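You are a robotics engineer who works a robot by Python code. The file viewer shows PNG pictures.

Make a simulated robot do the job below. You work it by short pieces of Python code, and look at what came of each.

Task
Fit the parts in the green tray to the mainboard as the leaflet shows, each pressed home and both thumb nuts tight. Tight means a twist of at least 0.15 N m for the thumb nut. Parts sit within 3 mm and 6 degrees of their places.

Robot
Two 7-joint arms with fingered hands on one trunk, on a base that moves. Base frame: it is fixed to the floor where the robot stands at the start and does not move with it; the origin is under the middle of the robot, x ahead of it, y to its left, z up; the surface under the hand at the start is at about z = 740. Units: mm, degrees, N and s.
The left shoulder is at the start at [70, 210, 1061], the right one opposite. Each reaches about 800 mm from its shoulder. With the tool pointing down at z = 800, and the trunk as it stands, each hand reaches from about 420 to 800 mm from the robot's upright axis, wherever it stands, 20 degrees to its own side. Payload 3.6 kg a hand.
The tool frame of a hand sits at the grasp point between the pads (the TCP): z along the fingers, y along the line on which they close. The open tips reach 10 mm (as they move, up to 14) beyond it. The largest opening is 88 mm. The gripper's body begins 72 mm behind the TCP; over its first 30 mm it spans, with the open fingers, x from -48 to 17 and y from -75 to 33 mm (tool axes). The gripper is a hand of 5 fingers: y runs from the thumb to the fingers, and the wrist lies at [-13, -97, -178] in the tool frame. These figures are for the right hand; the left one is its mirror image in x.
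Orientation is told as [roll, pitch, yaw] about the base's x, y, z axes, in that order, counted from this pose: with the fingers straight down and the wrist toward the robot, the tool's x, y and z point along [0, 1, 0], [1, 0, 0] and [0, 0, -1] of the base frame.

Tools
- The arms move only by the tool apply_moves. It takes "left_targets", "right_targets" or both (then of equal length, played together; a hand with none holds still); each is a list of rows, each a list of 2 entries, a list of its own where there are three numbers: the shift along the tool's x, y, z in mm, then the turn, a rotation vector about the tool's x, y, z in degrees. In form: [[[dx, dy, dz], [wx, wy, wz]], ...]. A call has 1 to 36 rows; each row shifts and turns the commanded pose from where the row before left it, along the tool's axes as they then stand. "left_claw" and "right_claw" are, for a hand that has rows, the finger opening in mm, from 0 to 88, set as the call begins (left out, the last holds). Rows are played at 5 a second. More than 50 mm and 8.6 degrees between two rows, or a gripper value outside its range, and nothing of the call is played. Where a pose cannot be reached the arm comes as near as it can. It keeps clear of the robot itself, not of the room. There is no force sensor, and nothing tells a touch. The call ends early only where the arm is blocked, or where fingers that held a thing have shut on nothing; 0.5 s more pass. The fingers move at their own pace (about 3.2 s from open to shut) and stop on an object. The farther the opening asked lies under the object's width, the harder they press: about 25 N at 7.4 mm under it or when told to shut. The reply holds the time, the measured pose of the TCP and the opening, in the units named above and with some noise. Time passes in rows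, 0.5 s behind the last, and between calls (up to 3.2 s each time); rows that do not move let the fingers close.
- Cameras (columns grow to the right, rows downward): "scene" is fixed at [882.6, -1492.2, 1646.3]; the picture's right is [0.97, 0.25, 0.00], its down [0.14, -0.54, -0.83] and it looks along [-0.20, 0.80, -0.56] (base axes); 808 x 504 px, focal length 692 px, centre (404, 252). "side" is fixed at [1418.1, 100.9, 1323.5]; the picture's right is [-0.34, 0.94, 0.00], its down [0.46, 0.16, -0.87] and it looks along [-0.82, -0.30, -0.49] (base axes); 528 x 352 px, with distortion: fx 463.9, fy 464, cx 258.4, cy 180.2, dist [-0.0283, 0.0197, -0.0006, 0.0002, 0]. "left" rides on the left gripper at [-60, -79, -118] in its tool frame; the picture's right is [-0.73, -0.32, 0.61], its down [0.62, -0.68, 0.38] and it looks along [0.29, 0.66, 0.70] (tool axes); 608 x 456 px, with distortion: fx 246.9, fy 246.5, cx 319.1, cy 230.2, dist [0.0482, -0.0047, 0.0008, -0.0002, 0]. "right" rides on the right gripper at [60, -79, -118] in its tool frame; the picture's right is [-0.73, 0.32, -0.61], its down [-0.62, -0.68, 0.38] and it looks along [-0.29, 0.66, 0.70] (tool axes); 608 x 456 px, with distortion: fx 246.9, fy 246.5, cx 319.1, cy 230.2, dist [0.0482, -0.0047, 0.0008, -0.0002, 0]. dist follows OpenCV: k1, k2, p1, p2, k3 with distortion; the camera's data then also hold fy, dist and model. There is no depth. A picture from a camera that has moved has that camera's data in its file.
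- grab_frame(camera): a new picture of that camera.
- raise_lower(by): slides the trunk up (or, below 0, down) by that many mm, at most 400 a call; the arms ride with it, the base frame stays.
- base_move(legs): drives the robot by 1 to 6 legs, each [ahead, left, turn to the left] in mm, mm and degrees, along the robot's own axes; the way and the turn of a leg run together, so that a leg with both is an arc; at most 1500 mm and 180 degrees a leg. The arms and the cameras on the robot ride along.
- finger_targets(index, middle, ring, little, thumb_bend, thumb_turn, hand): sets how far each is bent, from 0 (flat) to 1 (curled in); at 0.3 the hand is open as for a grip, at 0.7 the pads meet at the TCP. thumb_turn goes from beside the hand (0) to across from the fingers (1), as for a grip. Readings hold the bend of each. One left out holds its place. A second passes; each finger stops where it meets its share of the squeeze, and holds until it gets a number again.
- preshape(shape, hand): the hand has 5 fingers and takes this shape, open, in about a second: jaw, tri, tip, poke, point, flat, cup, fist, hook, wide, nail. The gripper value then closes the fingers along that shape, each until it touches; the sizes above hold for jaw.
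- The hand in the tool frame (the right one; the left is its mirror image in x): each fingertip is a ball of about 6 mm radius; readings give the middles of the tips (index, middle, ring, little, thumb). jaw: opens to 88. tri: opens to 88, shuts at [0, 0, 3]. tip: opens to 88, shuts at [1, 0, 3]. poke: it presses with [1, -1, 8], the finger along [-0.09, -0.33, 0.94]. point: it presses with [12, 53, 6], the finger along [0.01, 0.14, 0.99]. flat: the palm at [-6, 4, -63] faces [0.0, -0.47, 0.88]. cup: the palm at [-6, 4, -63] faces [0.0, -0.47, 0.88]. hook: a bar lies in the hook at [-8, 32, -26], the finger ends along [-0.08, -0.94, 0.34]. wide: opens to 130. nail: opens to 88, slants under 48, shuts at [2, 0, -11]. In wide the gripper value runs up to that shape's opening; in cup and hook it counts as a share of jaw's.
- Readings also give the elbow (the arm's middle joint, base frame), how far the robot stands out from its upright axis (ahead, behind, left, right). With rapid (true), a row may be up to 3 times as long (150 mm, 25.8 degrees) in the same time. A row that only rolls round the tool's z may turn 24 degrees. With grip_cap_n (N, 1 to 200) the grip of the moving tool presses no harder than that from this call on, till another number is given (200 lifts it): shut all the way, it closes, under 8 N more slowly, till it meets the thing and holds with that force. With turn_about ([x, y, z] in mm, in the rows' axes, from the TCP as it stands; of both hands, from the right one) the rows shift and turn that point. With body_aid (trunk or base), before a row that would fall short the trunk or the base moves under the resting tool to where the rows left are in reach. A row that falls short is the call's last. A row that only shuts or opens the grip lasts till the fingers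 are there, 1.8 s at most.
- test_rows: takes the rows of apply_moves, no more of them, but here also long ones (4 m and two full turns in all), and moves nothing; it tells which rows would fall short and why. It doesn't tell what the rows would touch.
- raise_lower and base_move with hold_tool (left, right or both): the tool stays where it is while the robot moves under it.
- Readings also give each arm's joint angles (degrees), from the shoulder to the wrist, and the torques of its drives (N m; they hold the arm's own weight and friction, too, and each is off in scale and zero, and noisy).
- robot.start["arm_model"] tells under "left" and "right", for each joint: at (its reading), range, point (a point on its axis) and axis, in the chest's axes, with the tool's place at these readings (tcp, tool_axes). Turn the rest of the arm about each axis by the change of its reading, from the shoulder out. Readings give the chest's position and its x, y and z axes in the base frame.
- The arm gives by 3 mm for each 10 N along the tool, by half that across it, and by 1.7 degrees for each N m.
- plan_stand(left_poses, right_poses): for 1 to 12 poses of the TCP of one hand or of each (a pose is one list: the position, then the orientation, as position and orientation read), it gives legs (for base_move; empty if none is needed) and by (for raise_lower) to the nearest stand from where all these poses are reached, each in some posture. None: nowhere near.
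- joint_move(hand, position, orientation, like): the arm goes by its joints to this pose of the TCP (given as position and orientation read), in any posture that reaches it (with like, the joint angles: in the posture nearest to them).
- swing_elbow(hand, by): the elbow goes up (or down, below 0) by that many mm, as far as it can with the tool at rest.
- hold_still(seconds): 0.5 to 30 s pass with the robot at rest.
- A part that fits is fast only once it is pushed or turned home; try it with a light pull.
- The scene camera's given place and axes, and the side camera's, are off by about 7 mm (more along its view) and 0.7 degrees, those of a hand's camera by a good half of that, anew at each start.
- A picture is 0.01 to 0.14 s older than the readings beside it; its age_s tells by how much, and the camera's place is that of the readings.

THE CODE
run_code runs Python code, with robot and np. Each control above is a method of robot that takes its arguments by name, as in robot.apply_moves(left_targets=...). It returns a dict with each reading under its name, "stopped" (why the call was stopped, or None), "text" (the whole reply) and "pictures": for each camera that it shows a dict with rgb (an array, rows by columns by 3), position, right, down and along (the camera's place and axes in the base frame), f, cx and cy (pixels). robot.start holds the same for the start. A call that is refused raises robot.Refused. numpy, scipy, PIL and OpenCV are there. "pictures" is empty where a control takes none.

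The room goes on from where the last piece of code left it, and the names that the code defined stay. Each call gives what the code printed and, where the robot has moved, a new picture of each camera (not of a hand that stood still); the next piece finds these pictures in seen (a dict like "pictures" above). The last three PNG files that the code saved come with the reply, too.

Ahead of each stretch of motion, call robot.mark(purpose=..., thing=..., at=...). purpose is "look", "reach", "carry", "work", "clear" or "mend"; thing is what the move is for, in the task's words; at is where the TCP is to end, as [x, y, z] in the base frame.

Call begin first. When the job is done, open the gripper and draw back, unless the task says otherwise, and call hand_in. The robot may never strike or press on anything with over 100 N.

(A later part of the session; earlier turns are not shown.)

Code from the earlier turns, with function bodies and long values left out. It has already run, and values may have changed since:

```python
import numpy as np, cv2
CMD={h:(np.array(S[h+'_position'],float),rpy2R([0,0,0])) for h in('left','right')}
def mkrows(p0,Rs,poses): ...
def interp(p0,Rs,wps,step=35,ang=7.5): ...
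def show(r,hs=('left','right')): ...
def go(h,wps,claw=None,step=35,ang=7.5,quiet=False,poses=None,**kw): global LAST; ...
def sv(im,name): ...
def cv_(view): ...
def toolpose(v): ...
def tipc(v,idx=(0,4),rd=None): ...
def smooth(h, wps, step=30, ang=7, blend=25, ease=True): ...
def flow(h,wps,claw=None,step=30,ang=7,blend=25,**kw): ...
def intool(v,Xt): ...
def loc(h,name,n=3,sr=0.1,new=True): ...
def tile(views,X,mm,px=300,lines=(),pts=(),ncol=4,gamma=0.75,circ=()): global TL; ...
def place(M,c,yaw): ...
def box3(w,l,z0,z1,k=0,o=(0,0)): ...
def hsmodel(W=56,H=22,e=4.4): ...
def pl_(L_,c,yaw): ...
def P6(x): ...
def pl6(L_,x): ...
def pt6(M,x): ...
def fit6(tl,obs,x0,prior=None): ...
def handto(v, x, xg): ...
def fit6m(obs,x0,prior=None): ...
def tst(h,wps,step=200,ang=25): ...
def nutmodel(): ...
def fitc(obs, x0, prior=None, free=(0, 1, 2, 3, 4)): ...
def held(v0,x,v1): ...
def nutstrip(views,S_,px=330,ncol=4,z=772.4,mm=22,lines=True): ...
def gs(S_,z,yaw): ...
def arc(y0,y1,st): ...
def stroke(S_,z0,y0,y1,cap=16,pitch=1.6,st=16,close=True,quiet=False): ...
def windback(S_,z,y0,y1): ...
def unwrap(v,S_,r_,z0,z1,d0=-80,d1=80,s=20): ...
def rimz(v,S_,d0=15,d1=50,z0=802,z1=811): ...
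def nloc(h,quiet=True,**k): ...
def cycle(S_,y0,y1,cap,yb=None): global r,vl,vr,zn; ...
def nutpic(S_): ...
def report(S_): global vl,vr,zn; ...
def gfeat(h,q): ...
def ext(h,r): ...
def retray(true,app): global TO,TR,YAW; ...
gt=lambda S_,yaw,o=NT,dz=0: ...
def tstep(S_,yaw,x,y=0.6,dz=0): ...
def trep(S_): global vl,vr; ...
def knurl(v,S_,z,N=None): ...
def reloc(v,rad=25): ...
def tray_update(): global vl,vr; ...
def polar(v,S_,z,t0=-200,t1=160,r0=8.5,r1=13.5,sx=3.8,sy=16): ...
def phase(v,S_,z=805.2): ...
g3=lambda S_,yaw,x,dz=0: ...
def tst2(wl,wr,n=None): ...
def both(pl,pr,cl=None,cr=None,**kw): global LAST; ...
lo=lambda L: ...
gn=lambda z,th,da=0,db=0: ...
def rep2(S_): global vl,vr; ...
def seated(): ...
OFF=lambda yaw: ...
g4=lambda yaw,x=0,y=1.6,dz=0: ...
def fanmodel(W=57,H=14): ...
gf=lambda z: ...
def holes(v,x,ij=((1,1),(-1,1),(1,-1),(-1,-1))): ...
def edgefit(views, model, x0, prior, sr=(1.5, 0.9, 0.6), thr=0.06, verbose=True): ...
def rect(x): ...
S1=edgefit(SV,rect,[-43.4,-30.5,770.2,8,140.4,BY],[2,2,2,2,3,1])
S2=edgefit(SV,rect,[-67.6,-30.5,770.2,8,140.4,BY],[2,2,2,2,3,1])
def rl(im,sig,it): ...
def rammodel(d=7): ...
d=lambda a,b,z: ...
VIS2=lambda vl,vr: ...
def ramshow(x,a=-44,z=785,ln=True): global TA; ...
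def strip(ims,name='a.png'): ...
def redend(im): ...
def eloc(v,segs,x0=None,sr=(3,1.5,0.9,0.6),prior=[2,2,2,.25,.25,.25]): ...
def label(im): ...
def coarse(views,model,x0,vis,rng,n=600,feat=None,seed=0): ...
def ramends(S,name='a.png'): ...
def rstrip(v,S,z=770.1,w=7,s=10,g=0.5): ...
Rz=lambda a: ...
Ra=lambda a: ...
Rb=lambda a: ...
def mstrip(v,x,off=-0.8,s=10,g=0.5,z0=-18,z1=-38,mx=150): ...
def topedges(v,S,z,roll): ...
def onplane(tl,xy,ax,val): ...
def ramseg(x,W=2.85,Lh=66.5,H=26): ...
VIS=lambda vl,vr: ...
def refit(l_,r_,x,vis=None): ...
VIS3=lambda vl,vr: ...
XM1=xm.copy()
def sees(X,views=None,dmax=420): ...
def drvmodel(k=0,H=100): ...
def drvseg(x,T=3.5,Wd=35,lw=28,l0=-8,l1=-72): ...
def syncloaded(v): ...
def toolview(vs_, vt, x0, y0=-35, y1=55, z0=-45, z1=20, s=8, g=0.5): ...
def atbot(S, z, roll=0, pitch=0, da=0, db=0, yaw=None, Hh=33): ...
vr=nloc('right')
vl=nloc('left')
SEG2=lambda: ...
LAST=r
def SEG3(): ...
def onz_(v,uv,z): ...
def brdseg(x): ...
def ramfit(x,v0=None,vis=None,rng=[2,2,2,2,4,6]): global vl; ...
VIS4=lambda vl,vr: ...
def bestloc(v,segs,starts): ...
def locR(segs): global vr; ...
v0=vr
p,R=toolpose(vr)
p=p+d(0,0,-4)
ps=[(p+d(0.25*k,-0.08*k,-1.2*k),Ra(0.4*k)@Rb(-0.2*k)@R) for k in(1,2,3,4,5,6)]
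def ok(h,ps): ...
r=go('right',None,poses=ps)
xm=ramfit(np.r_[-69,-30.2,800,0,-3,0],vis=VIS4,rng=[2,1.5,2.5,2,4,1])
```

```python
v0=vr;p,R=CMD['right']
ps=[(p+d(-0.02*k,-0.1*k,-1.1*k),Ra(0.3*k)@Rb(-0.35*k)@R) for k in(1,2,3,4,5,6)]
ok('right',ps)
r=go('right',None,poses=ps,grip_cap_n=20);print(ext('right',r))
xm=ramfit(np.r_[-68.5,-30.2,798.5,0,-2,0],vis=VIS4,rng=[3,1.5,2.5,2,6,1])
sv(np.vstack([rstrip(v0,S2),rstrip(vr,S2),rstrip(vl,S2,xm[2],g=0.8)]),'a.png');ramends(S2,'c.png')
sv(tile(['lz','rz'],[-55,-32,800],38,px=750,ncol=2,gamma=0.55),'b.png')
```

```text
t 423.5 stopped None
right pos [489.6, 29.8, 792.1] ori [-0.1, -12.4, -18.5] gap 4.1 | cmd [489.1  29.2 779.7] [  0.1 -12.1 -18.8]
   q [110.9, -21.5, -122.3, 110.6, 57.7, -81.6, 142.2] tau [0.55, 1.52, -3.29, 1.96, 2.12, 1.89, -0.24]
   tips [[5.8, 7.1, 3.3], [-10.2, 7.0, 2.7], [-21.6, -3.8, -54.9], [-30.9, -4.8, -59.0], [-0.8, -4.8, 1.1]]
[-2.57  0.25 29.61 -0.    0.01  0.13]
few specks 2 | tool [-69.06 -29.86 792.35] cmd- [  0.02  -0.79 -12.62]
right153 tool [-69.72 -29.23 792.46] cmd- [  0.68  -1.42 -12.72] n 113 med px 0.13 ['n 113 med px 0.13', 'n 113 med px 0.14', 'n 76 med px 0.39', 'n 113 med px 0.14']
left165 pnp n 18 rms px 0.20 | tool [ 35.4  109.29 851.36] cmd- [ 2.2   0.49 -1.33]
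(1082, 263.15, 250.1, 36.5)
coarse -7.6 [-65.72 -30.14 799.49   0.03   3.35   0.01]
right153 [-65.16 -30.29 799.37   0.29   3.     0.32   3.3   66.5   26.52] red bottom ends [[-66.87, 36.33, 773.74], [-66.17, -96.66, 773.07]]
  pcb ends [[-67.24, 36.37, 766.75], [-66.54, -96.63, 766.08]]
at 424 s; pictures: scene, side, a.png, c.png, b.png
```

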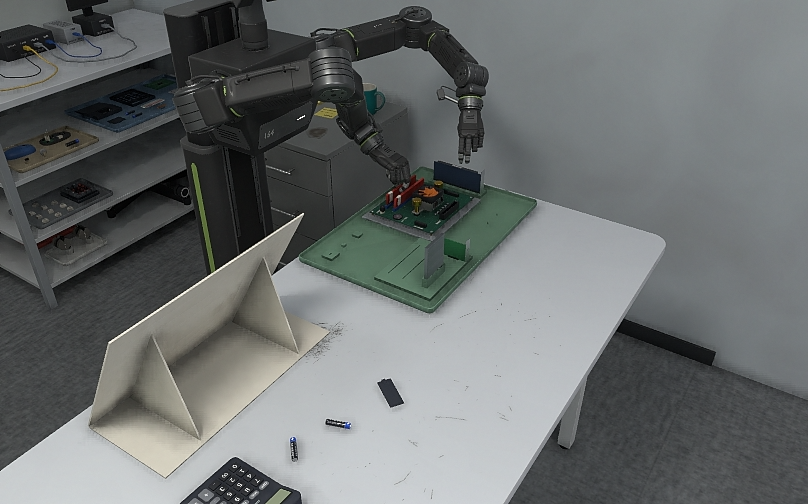

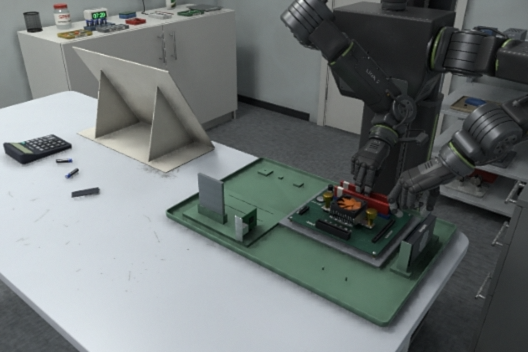

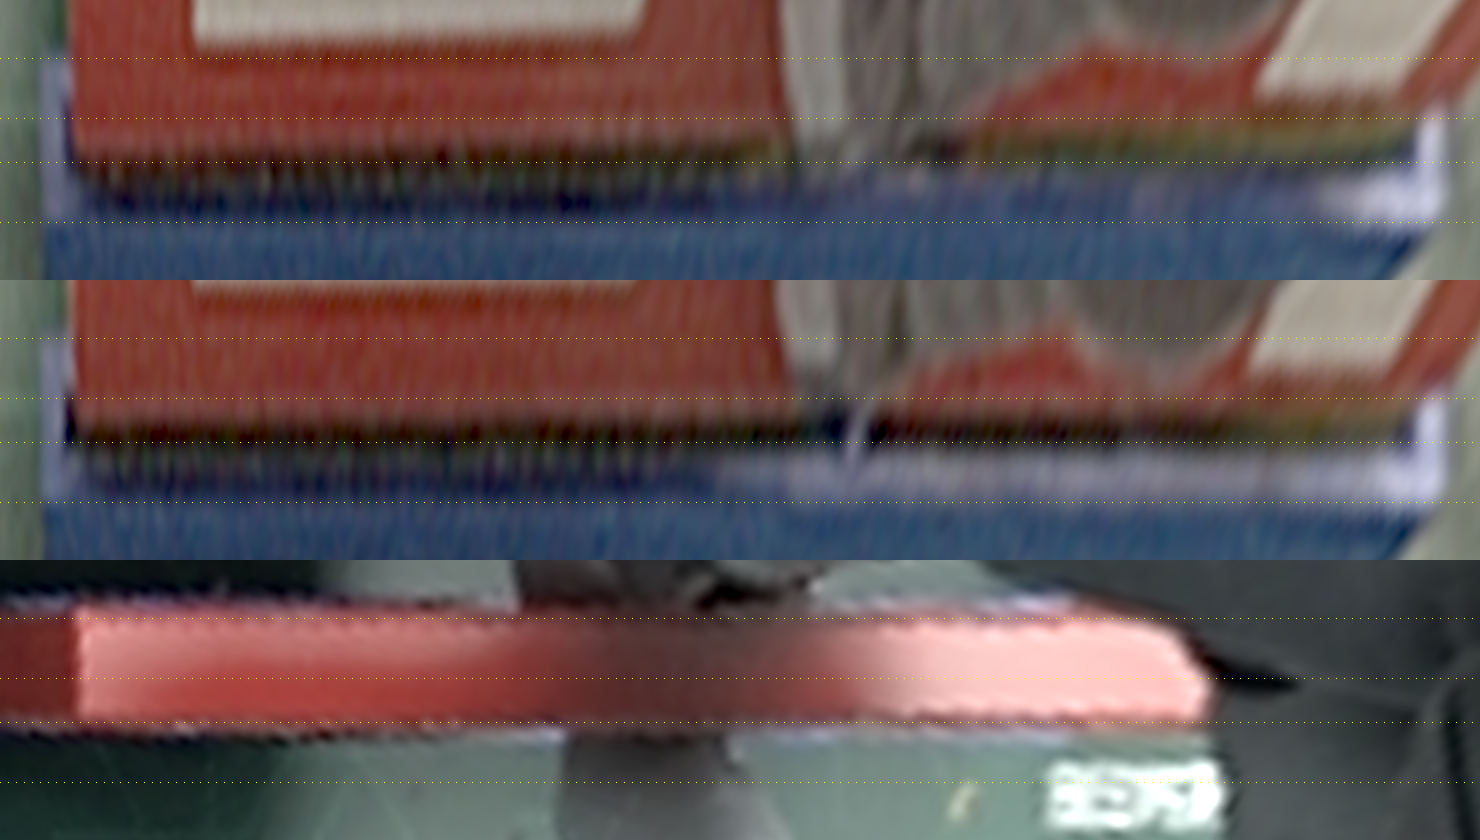

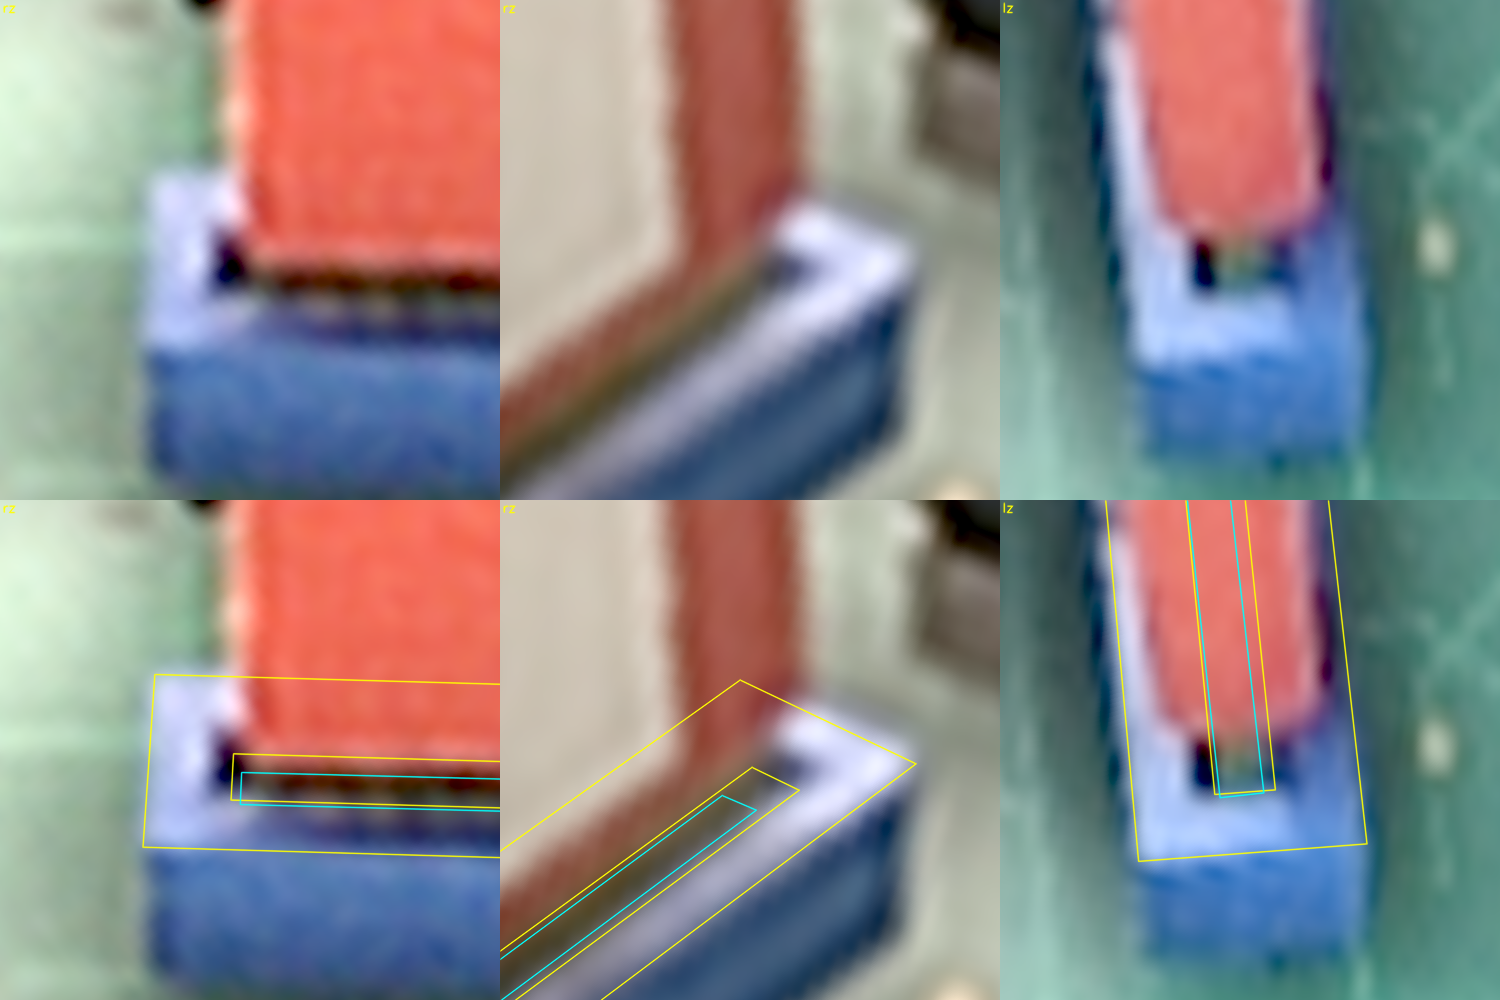

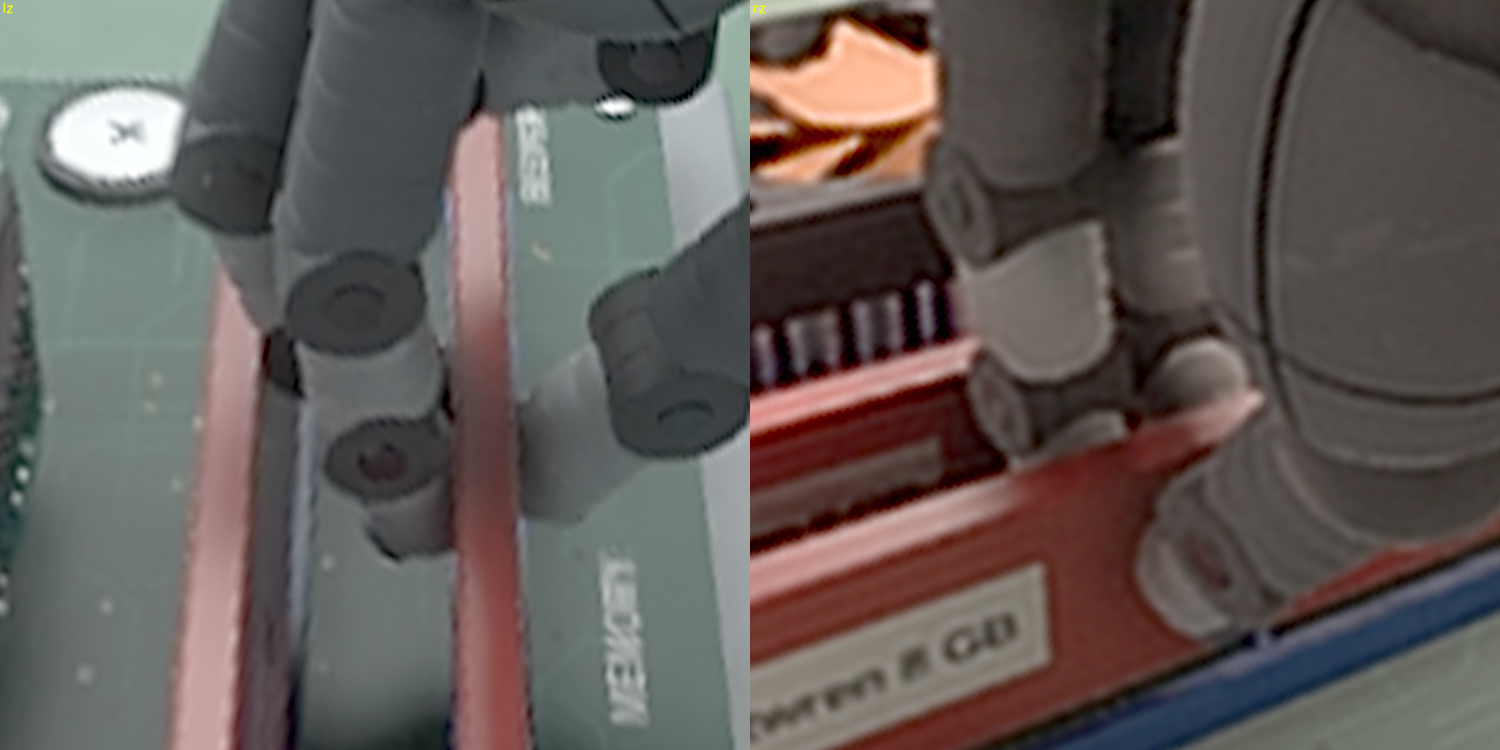

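```python
v0=vr;p,R=CMD['right']
ps=[(p+d(-0.3*k,0.3*k,3.6*k),R) for k in(1,2,3,4)]
robot.mark(purpose='work',thing='second memory module',at=[float(x) for x in ps[-1][0]])
r=go('right',None,poses=ps);print(ext('right',r))
xm=ramfit(np.r_[-67,-30.2,799.5,0,1,0],vis=VIS4,rng=[3,1.5,2,2,5,1])
sv(np.vstack([rstrip('left154',S1,797.2,g=0.8),rstrip('left164',S1,797.2,g=0.8),rstrip('left165',S1,797.2,g=0.8),rstrip(vl,S1,797.2,g=0.8),rstrip(vl,S2,xm[2],g=0.8)]),'a.png')
sv(tile([vl,vr],[-55,-32,800],38,px=750,ncol=2,gamma=0.55),'b.png')
```

```text
t 424.6 stopped None
right pos [490.4, 30.5, 794.7] ori [-0.2, -11.9, -18.6] gap 3.1 | cmd [488.4  30.7 794.1] [  0.1 -12.1 -18.8]
   q [112.0, -21.4, -121.9, 111.2, 58.8, -81.2, 142.2] tau [10.7, 5.34, 2.66, -0.42, 0.2, -1.01, -0.09]
   tips [[6.0, 7.4, 3.2], [-9.8, 8.0, 2.6], [-21.6, -3.8, -54.9], [-30.9, -4.8, -59.0], [-0.8, -4.8, 1.1]]
[ 1.34  3.13 -3.03 -0.   -0.    0.06]
few specks 2 | tool [-68.13 -29.22 794.8 ] cmd- [-2.11 -0.22 -0.66]
right154 tool [-69.42 -29.49 794.45] cmd- [-0.83  0.04 -0.31] n 114 med px 0.15 ['n 114 med px 0.16', 'n 114 med px 0.16', 'n 114 med px 0.16', 'n 114 med px 0.15']
left166 pnp n 19 rms px 0.18 | tool [ 37.26 109.91 850.23] cmd- [ 0.35 -0.13 -0.2 ]
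(1055, 260.84, 251.63, 36.2)
coarse -7.69 [-65.39 -30.08 799.26   0.07   3.66   0.11]
right154 [-65.19 -30.22 799.26   0.3    3.36   0.38   3.04  66.51  26.5 ] red bottom ends [[-67.14, 36.41, 773.65], [-66.3, -96.59, 772.95]]
  pcb ends [[-67.55, 36.44, 766.67], [-66.71, -96.55, 765.96]]
at 425 s; pictures: scene, side, a.png, b.png
```

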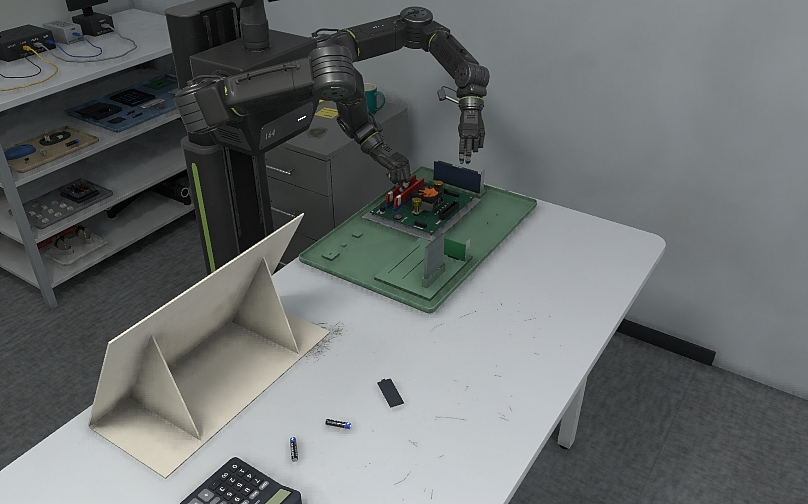

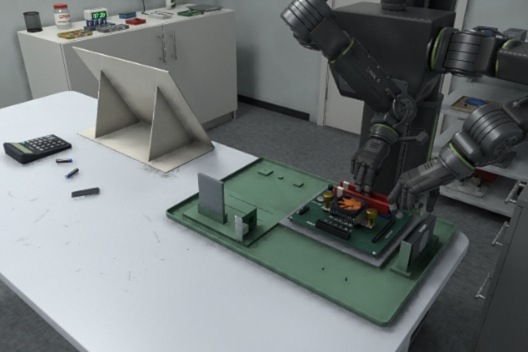

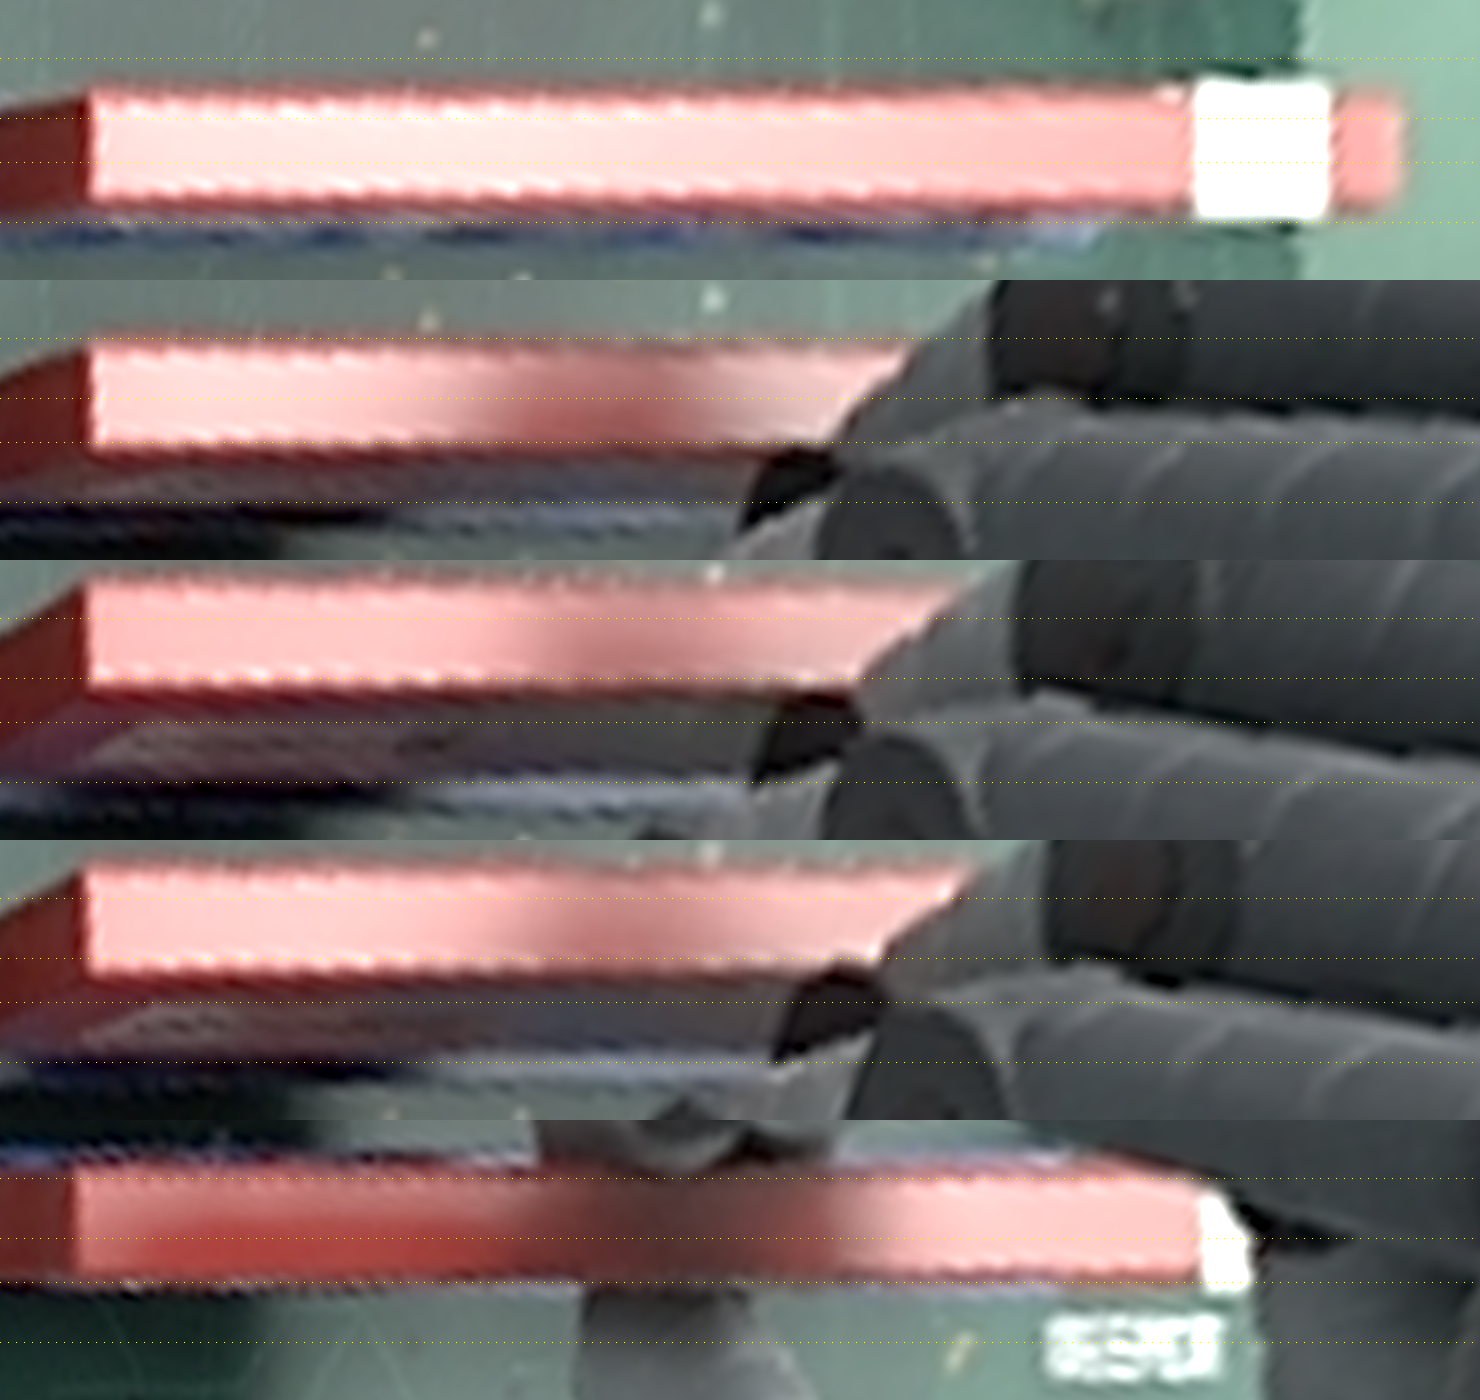

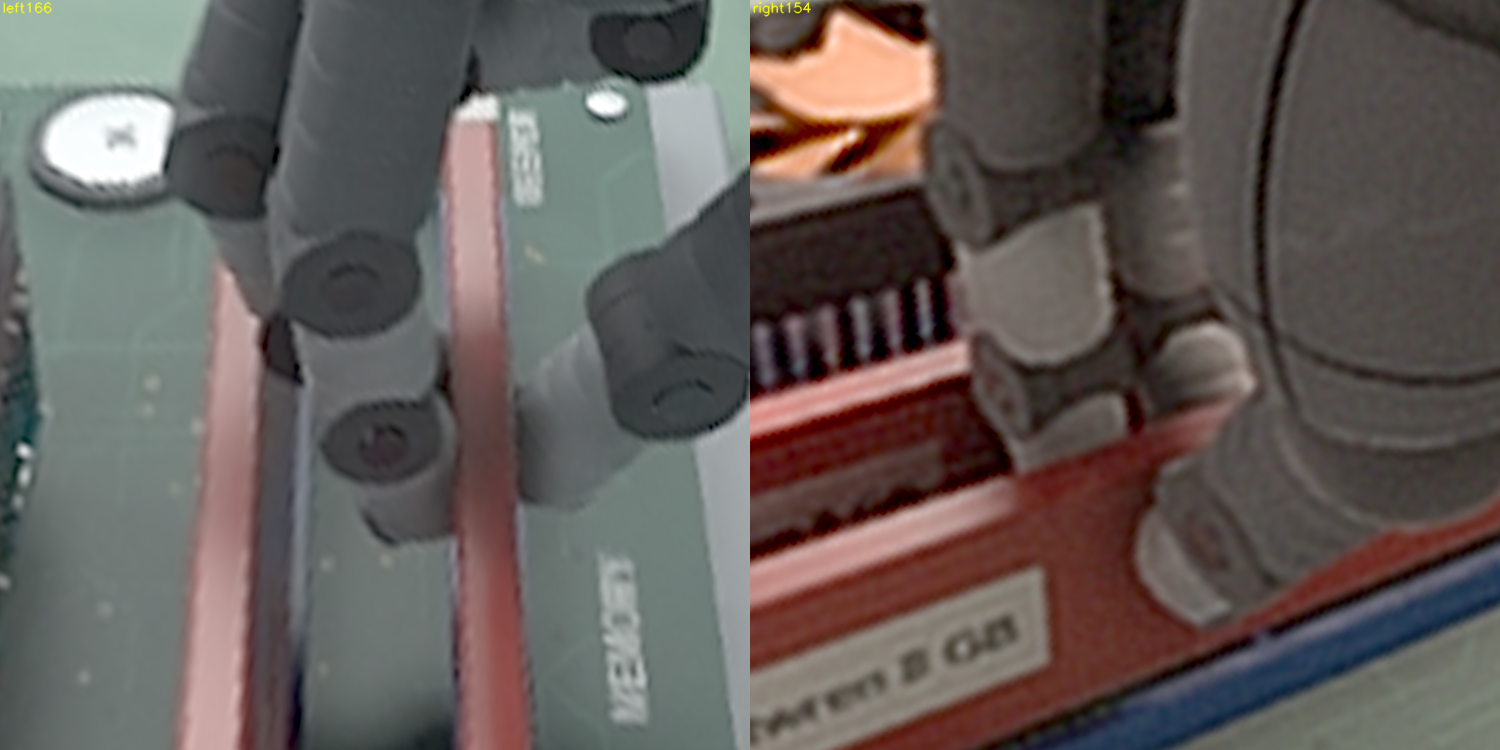

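```python
import inspect
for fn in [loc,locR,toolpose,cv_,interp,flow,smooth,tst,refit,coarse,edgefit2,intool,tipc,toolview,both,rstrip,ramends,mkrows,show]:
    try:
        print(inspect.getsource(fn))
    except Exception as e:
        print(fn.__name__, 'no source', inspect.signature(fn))
ims=[]
for c in ['left','right']:
    r=robot.grab_frame(camera=c);ims.append(r['pictures'][c]['rgb'])
sv(cv2.resize(np.hstack(ims),None,fx=1.5,fy=1.5,interpolation=cv2.INTER_CUBIC),'a.png')
r=robot.grab_frame(camera='side');sv(cv2.resize(r['pictures']['side']['rgb'],None,fx=2.5,fy=2.5,interpolation=cv2.INTER_CUBIC),'b.png')
print(LAST['text'])
```

```text
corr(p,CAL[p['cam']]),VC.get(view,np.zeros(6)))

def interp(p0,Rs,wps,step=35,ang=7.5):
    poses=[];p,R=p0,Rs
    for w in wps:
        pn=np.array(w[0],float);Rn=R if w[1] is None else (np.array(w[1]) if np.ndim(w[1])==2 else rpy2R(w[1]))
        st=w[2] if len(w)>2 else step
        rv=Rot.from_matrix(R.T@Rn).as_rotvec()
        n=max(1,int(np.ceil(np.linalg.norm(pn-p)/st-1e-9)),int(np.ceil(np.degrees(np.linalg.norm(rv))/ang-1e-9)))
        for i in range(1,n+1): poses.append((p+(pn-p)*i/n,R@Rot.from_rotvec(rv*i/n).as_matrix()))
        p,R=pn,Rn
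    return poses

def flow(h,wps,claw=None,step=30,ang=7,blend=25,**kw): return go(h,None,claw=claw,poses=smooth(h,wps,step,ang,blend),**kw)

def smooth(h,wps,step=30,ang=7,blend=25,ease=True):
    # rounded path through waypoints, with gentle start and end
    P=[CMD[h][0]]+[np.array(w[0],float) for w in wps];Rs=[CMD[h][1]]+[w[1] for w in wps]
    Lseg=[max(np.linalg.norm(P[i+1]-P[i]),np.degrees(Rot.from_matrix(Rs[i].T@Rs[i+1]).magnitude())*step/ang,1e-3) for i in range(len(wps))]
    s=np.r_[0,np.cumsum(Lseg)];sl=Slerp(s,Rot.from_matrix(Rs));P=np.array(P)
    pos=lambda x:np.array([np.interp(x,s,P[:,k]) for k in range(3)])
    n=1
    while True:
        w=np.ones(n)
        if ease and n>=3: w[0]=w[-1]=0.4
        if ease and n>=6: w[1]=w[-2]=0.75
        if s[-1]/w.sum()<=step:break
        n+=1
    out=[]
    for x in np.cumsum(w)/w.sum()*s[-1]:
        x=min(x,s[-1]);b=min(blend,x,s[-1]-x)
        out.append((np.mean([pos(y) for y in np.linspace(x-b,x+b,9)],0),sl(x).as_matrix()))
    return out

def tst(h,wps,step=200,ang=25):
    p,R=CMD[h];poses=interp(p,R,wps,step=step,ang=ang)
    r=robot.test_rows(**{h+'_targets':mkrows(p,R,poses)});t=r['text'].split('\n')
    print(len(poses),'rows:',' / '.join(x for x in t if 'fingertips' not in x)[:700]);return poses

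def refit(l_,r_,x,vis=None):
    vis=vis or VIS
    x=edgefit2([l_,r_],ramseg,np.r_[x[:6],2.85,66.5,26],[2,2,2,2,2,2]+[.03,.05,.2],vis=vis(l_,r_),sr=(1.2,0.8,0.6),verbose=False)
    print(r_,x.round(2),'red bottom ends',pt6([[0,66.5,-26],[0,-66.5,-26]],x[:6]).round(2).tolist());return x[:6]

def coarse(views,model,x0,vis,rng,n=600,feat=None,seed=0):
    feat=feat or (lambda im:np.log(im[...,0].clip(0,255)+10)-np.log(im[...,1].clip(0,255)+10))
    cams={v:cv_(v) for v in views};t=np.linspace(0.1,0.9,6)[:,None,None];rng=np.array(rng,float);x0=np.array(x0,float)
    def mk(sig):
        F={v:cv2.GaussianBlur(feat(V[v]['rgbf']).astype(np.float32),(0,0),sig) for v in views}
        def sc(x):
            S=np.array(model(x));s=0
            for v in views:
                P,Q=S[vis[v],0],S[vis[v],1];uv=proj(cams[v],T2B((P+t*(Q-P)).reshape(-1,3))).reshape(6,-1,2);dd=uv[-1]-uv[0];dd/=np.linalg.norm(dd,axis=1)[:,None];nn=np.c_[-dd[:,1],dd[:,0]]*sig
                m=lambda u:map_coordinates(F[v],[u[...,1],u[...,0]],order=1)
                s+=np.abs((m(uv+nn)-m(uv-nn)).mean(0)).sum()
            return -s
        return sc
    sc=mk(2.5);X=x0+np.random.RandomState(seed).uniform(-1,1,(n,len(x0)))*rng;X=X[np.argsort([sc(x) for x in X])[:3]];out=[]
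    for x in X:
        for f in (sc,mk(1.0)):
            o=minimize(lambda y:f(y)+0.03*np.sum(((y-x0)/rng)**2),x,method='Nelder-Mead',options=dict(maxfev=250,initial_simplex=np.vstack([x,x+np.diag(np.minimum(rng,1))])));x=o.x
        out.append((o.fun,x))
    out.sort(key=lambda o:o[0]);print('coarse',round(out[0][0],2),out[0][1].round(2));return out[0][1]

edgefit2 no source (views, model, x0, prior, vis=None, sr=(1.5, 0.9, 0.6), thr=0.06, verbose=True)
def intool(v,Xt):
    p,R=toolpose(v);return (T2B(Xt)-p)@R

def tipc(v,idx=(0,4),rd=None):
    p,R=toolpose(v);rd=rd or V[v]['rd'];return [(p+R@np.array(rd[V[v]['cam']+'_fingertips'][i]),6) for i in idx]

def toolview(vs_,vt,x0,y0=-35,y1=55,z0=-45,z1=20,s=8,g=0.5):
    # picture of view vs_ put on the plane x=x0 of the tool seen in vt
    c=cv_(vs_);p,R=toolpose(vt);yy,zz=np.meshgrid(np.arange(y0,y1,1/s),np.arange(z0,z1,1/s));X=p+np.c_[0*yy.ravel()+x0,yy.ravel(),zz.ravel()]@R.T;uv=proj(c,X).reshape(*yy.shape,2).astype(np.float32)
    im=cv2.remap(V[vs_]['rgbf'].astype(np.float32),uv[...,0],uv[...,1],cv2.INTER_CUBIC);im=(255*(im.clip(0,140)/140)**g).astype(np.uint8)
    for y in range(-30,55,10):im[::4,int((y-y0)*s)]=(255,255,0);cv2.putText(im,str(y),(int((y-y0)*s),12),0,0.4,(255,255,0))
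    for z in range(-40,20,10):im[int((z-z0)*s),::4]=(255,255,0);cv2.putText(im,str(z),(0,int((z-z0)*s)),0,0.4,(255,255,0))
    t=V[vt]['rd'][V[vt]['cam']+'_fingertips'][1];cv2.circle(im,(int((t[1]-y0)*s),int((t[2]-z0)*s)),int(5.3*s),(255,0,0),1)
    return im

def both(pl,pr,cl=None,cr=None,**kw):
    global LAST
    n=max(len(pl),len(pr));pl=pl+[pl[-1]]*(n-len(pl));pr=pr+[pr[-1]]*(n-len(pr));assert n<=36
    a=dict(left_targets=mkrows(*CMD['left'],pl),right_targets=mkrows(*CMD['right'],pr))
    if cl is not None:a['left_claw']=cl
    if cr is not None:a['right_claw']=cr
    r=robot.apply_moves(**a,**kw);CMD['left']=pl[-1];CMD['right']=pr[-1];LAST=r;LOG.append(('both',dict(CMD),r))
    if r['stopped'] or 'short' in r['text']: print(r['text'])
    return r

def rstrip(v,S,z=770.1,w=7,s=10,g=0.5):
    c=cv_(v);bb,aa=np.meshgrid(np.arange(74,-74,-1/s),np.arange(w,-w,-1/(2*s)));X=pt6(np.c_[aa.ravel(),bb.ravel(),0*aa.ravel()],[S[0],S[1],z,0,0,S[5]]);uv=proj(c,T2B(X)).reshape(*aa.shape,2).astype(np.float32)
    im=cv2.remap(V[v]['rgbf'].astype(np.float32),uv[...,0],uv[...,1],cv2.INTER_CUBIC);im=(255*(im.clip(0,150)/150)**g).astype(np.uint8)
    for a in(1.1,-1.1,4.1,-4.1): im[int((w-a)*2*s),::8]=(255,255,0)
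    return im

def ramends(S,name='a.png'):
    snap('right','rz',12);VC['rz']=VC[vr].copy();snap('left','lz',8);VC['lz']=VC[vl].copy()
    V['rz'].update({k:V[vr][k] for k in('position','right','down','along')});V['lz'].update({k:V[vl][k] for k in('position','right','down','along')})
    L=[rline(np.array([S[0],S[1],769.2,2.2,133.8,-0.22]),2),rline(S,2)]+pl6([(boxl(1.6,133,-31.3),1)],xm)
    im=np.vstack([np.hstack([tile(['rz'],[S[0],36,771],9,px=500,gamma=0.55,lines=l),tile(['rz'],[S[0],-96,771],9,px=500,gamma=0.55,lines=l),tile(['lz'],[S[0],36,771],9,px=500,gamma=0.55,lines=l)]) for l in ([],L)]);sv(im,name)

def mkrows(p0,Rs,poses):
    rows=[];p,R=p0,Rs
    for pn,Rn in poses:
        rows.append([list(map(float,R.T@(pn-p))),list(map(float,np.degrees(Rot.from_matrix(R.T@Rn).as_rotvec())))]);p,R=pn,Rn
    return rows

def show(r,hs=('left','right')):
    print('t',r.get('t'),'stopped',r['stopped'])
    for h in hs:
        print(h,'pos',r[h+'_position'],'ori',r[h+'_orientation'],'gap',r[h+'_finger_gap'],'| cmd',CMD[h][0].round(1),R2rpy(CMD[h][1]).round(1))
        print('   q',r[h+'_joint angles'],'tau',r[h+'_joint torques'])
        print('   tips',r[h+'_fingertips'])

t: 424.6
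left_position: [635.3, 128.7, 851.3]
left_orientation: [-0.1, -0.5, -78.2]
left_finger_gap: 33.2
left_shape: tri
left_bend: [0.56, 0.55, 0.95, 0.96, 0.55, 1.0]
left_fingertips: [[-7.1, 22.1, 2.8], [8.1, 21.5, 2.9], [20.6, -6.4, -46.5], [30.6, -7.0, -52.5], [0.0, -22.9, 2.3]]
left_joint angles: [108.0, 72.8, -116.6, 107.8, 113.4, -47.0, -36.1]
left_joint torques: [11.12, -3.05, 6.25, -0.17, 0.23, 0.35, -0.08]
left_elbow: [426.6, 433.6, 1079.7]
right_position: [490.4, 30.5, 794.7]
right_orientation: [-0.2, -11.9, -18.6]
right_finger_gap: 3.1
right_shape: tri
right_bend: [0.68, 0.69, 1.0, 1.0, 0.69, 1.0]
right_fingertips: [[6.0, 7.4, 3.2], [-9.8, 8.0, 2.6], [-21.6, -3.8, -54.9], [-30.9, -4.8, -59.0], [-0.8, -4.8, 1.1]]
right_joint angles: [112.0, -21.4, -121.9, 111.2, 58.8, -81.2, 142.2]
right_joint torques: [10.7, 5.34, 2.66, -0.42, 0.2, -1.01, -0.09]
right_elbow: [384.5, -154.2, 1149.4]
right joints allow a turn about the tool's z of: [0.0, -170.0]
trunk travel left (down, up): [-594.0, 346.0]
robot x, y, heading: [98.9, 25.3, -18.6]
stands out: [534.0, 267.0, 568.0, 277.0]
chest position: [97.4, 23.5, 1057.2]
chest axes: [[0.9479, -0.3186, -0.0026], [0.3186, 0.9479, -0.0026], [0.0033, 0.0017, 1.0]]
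at 425 s; pictures: a.png, b.png
```

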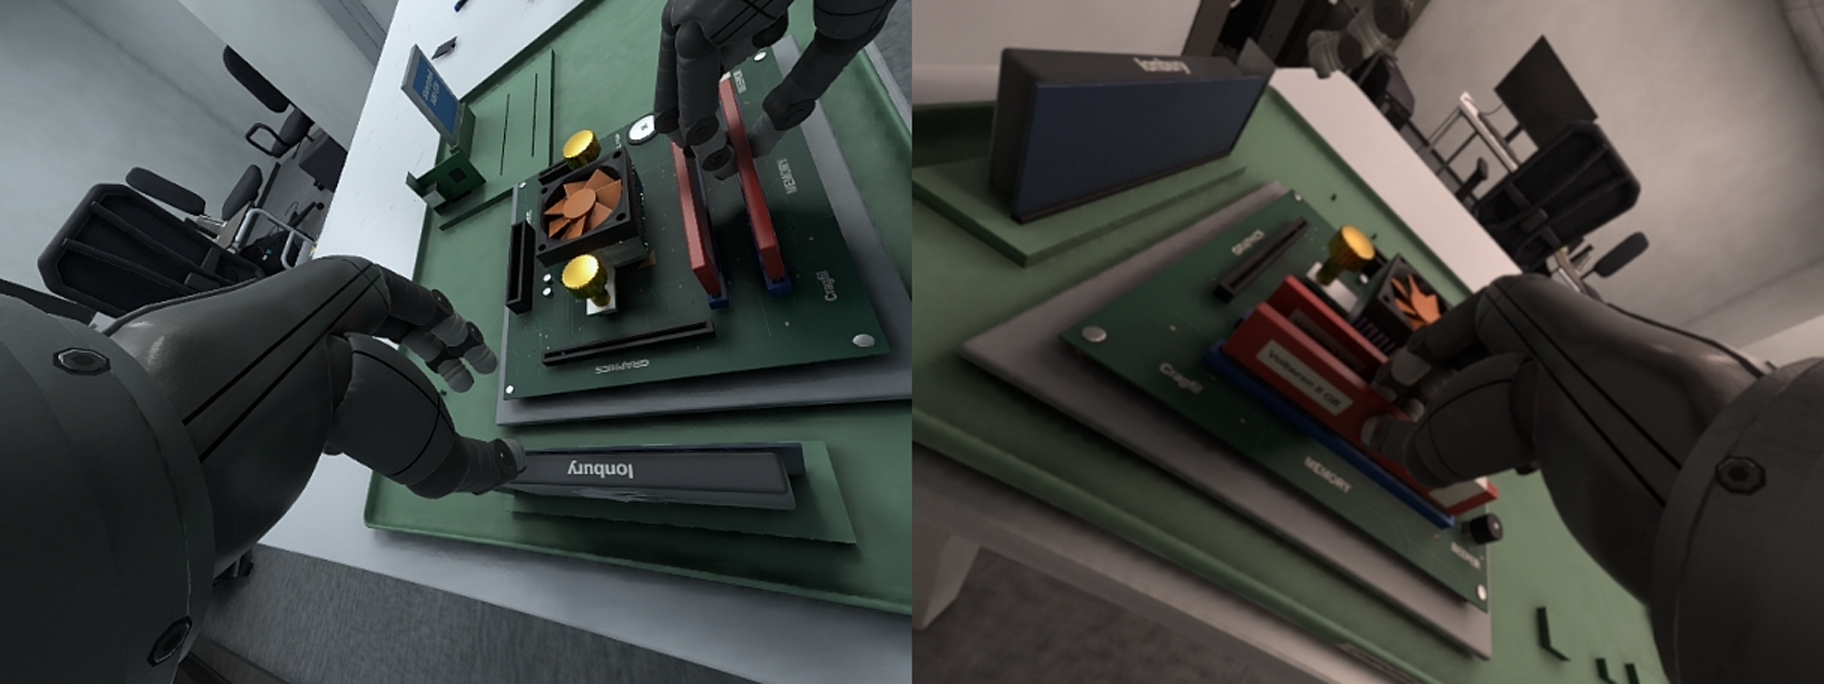

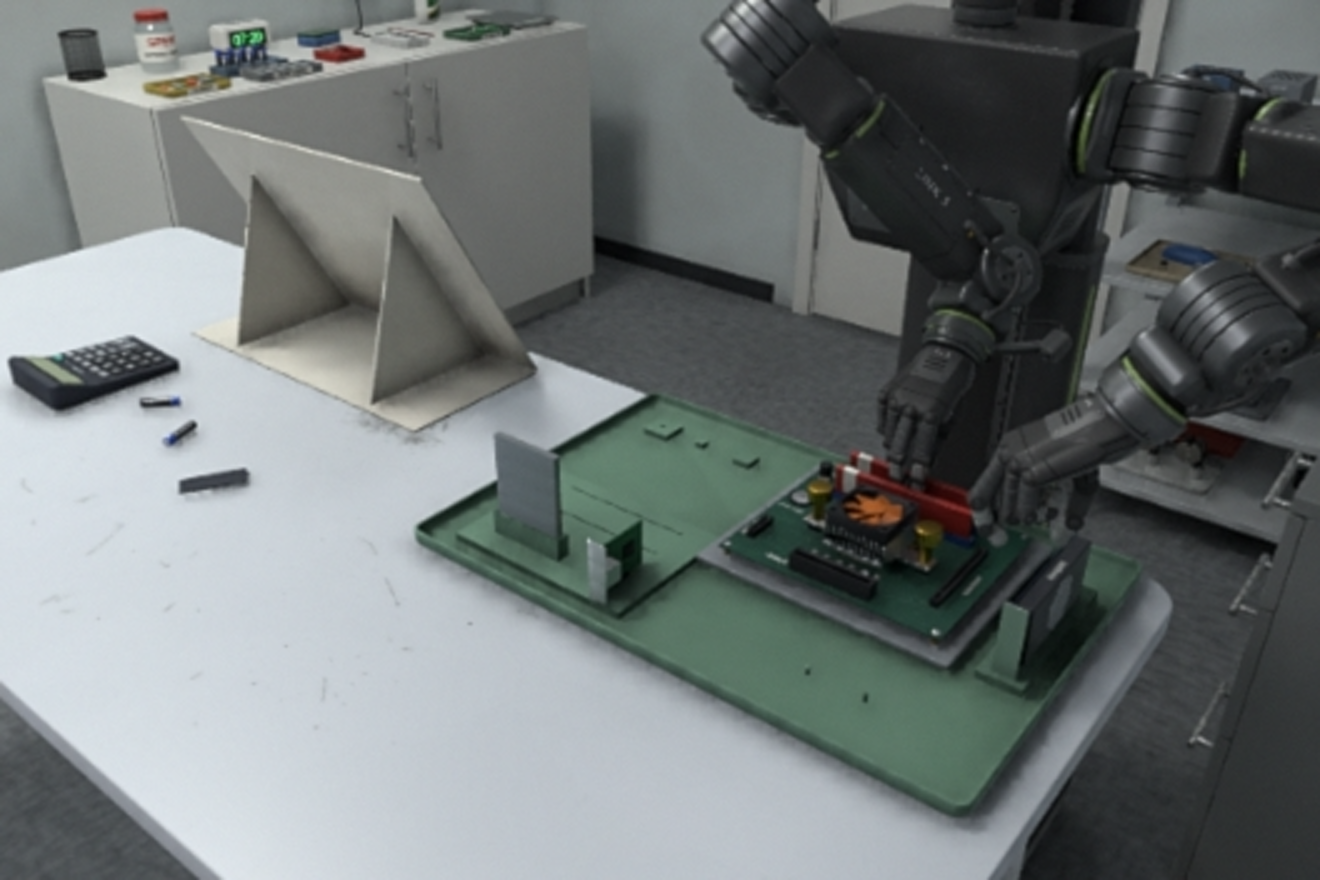

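```python
print(vl,vr,xm,XM1,S1,S2)
for n in ['VIS','VIS3','VIS4']:
    try: print(n,eval(n)('l','r'))
    except Exception as e: print(n,e)
im=np.hstack([tile([vl],[-55,-30,797],40,px=800,gamma=0.55),tile([vl],[-55,35,785],28,px=800,gamma=0.55)]);sv(im,'a.png')
im=np.hstack([tile([vr],[-55,-30,797],40,px=800,gamma=0.55),tile([vr],[-55,35,785],28,px=800,gamma=0.55)]);sv(im,'b.png')
```

```text
left166 right154 [-65.19 -30.22 799.26   0.3    3.36   0.38] [-43.56 -31.07 797.13   0.69   0.91  -0.15] [-43.5  -30.33 770.11   8.27 139.89  -0.22] [-67.49 -30.23 770.06   8.22 139.83  -0.21]
VIS {'l': [0, 2, 2, 3, 5, 8, 14, 15], 'r': [0, 1, 2, 4, 6, 10, 11, 13, 16, 17, 19, 20, 21, 22]}
VIS3 {'l': [0, 2, 2, 3, 5, 8, 11, 14, 15, 16], 'r': [0, 1, 2, 4, 6, 19, 20, 21, 22]}
VIS4 {'l': [0, 1, 2, 2, 3, 4, 5, 9, 14, 15], 'r': [1, 2, 4, 6, 10, 11, 13, 16, 17, 19, 20, 21, 22]}
at 425 s; pictures: a.png, b.png
```

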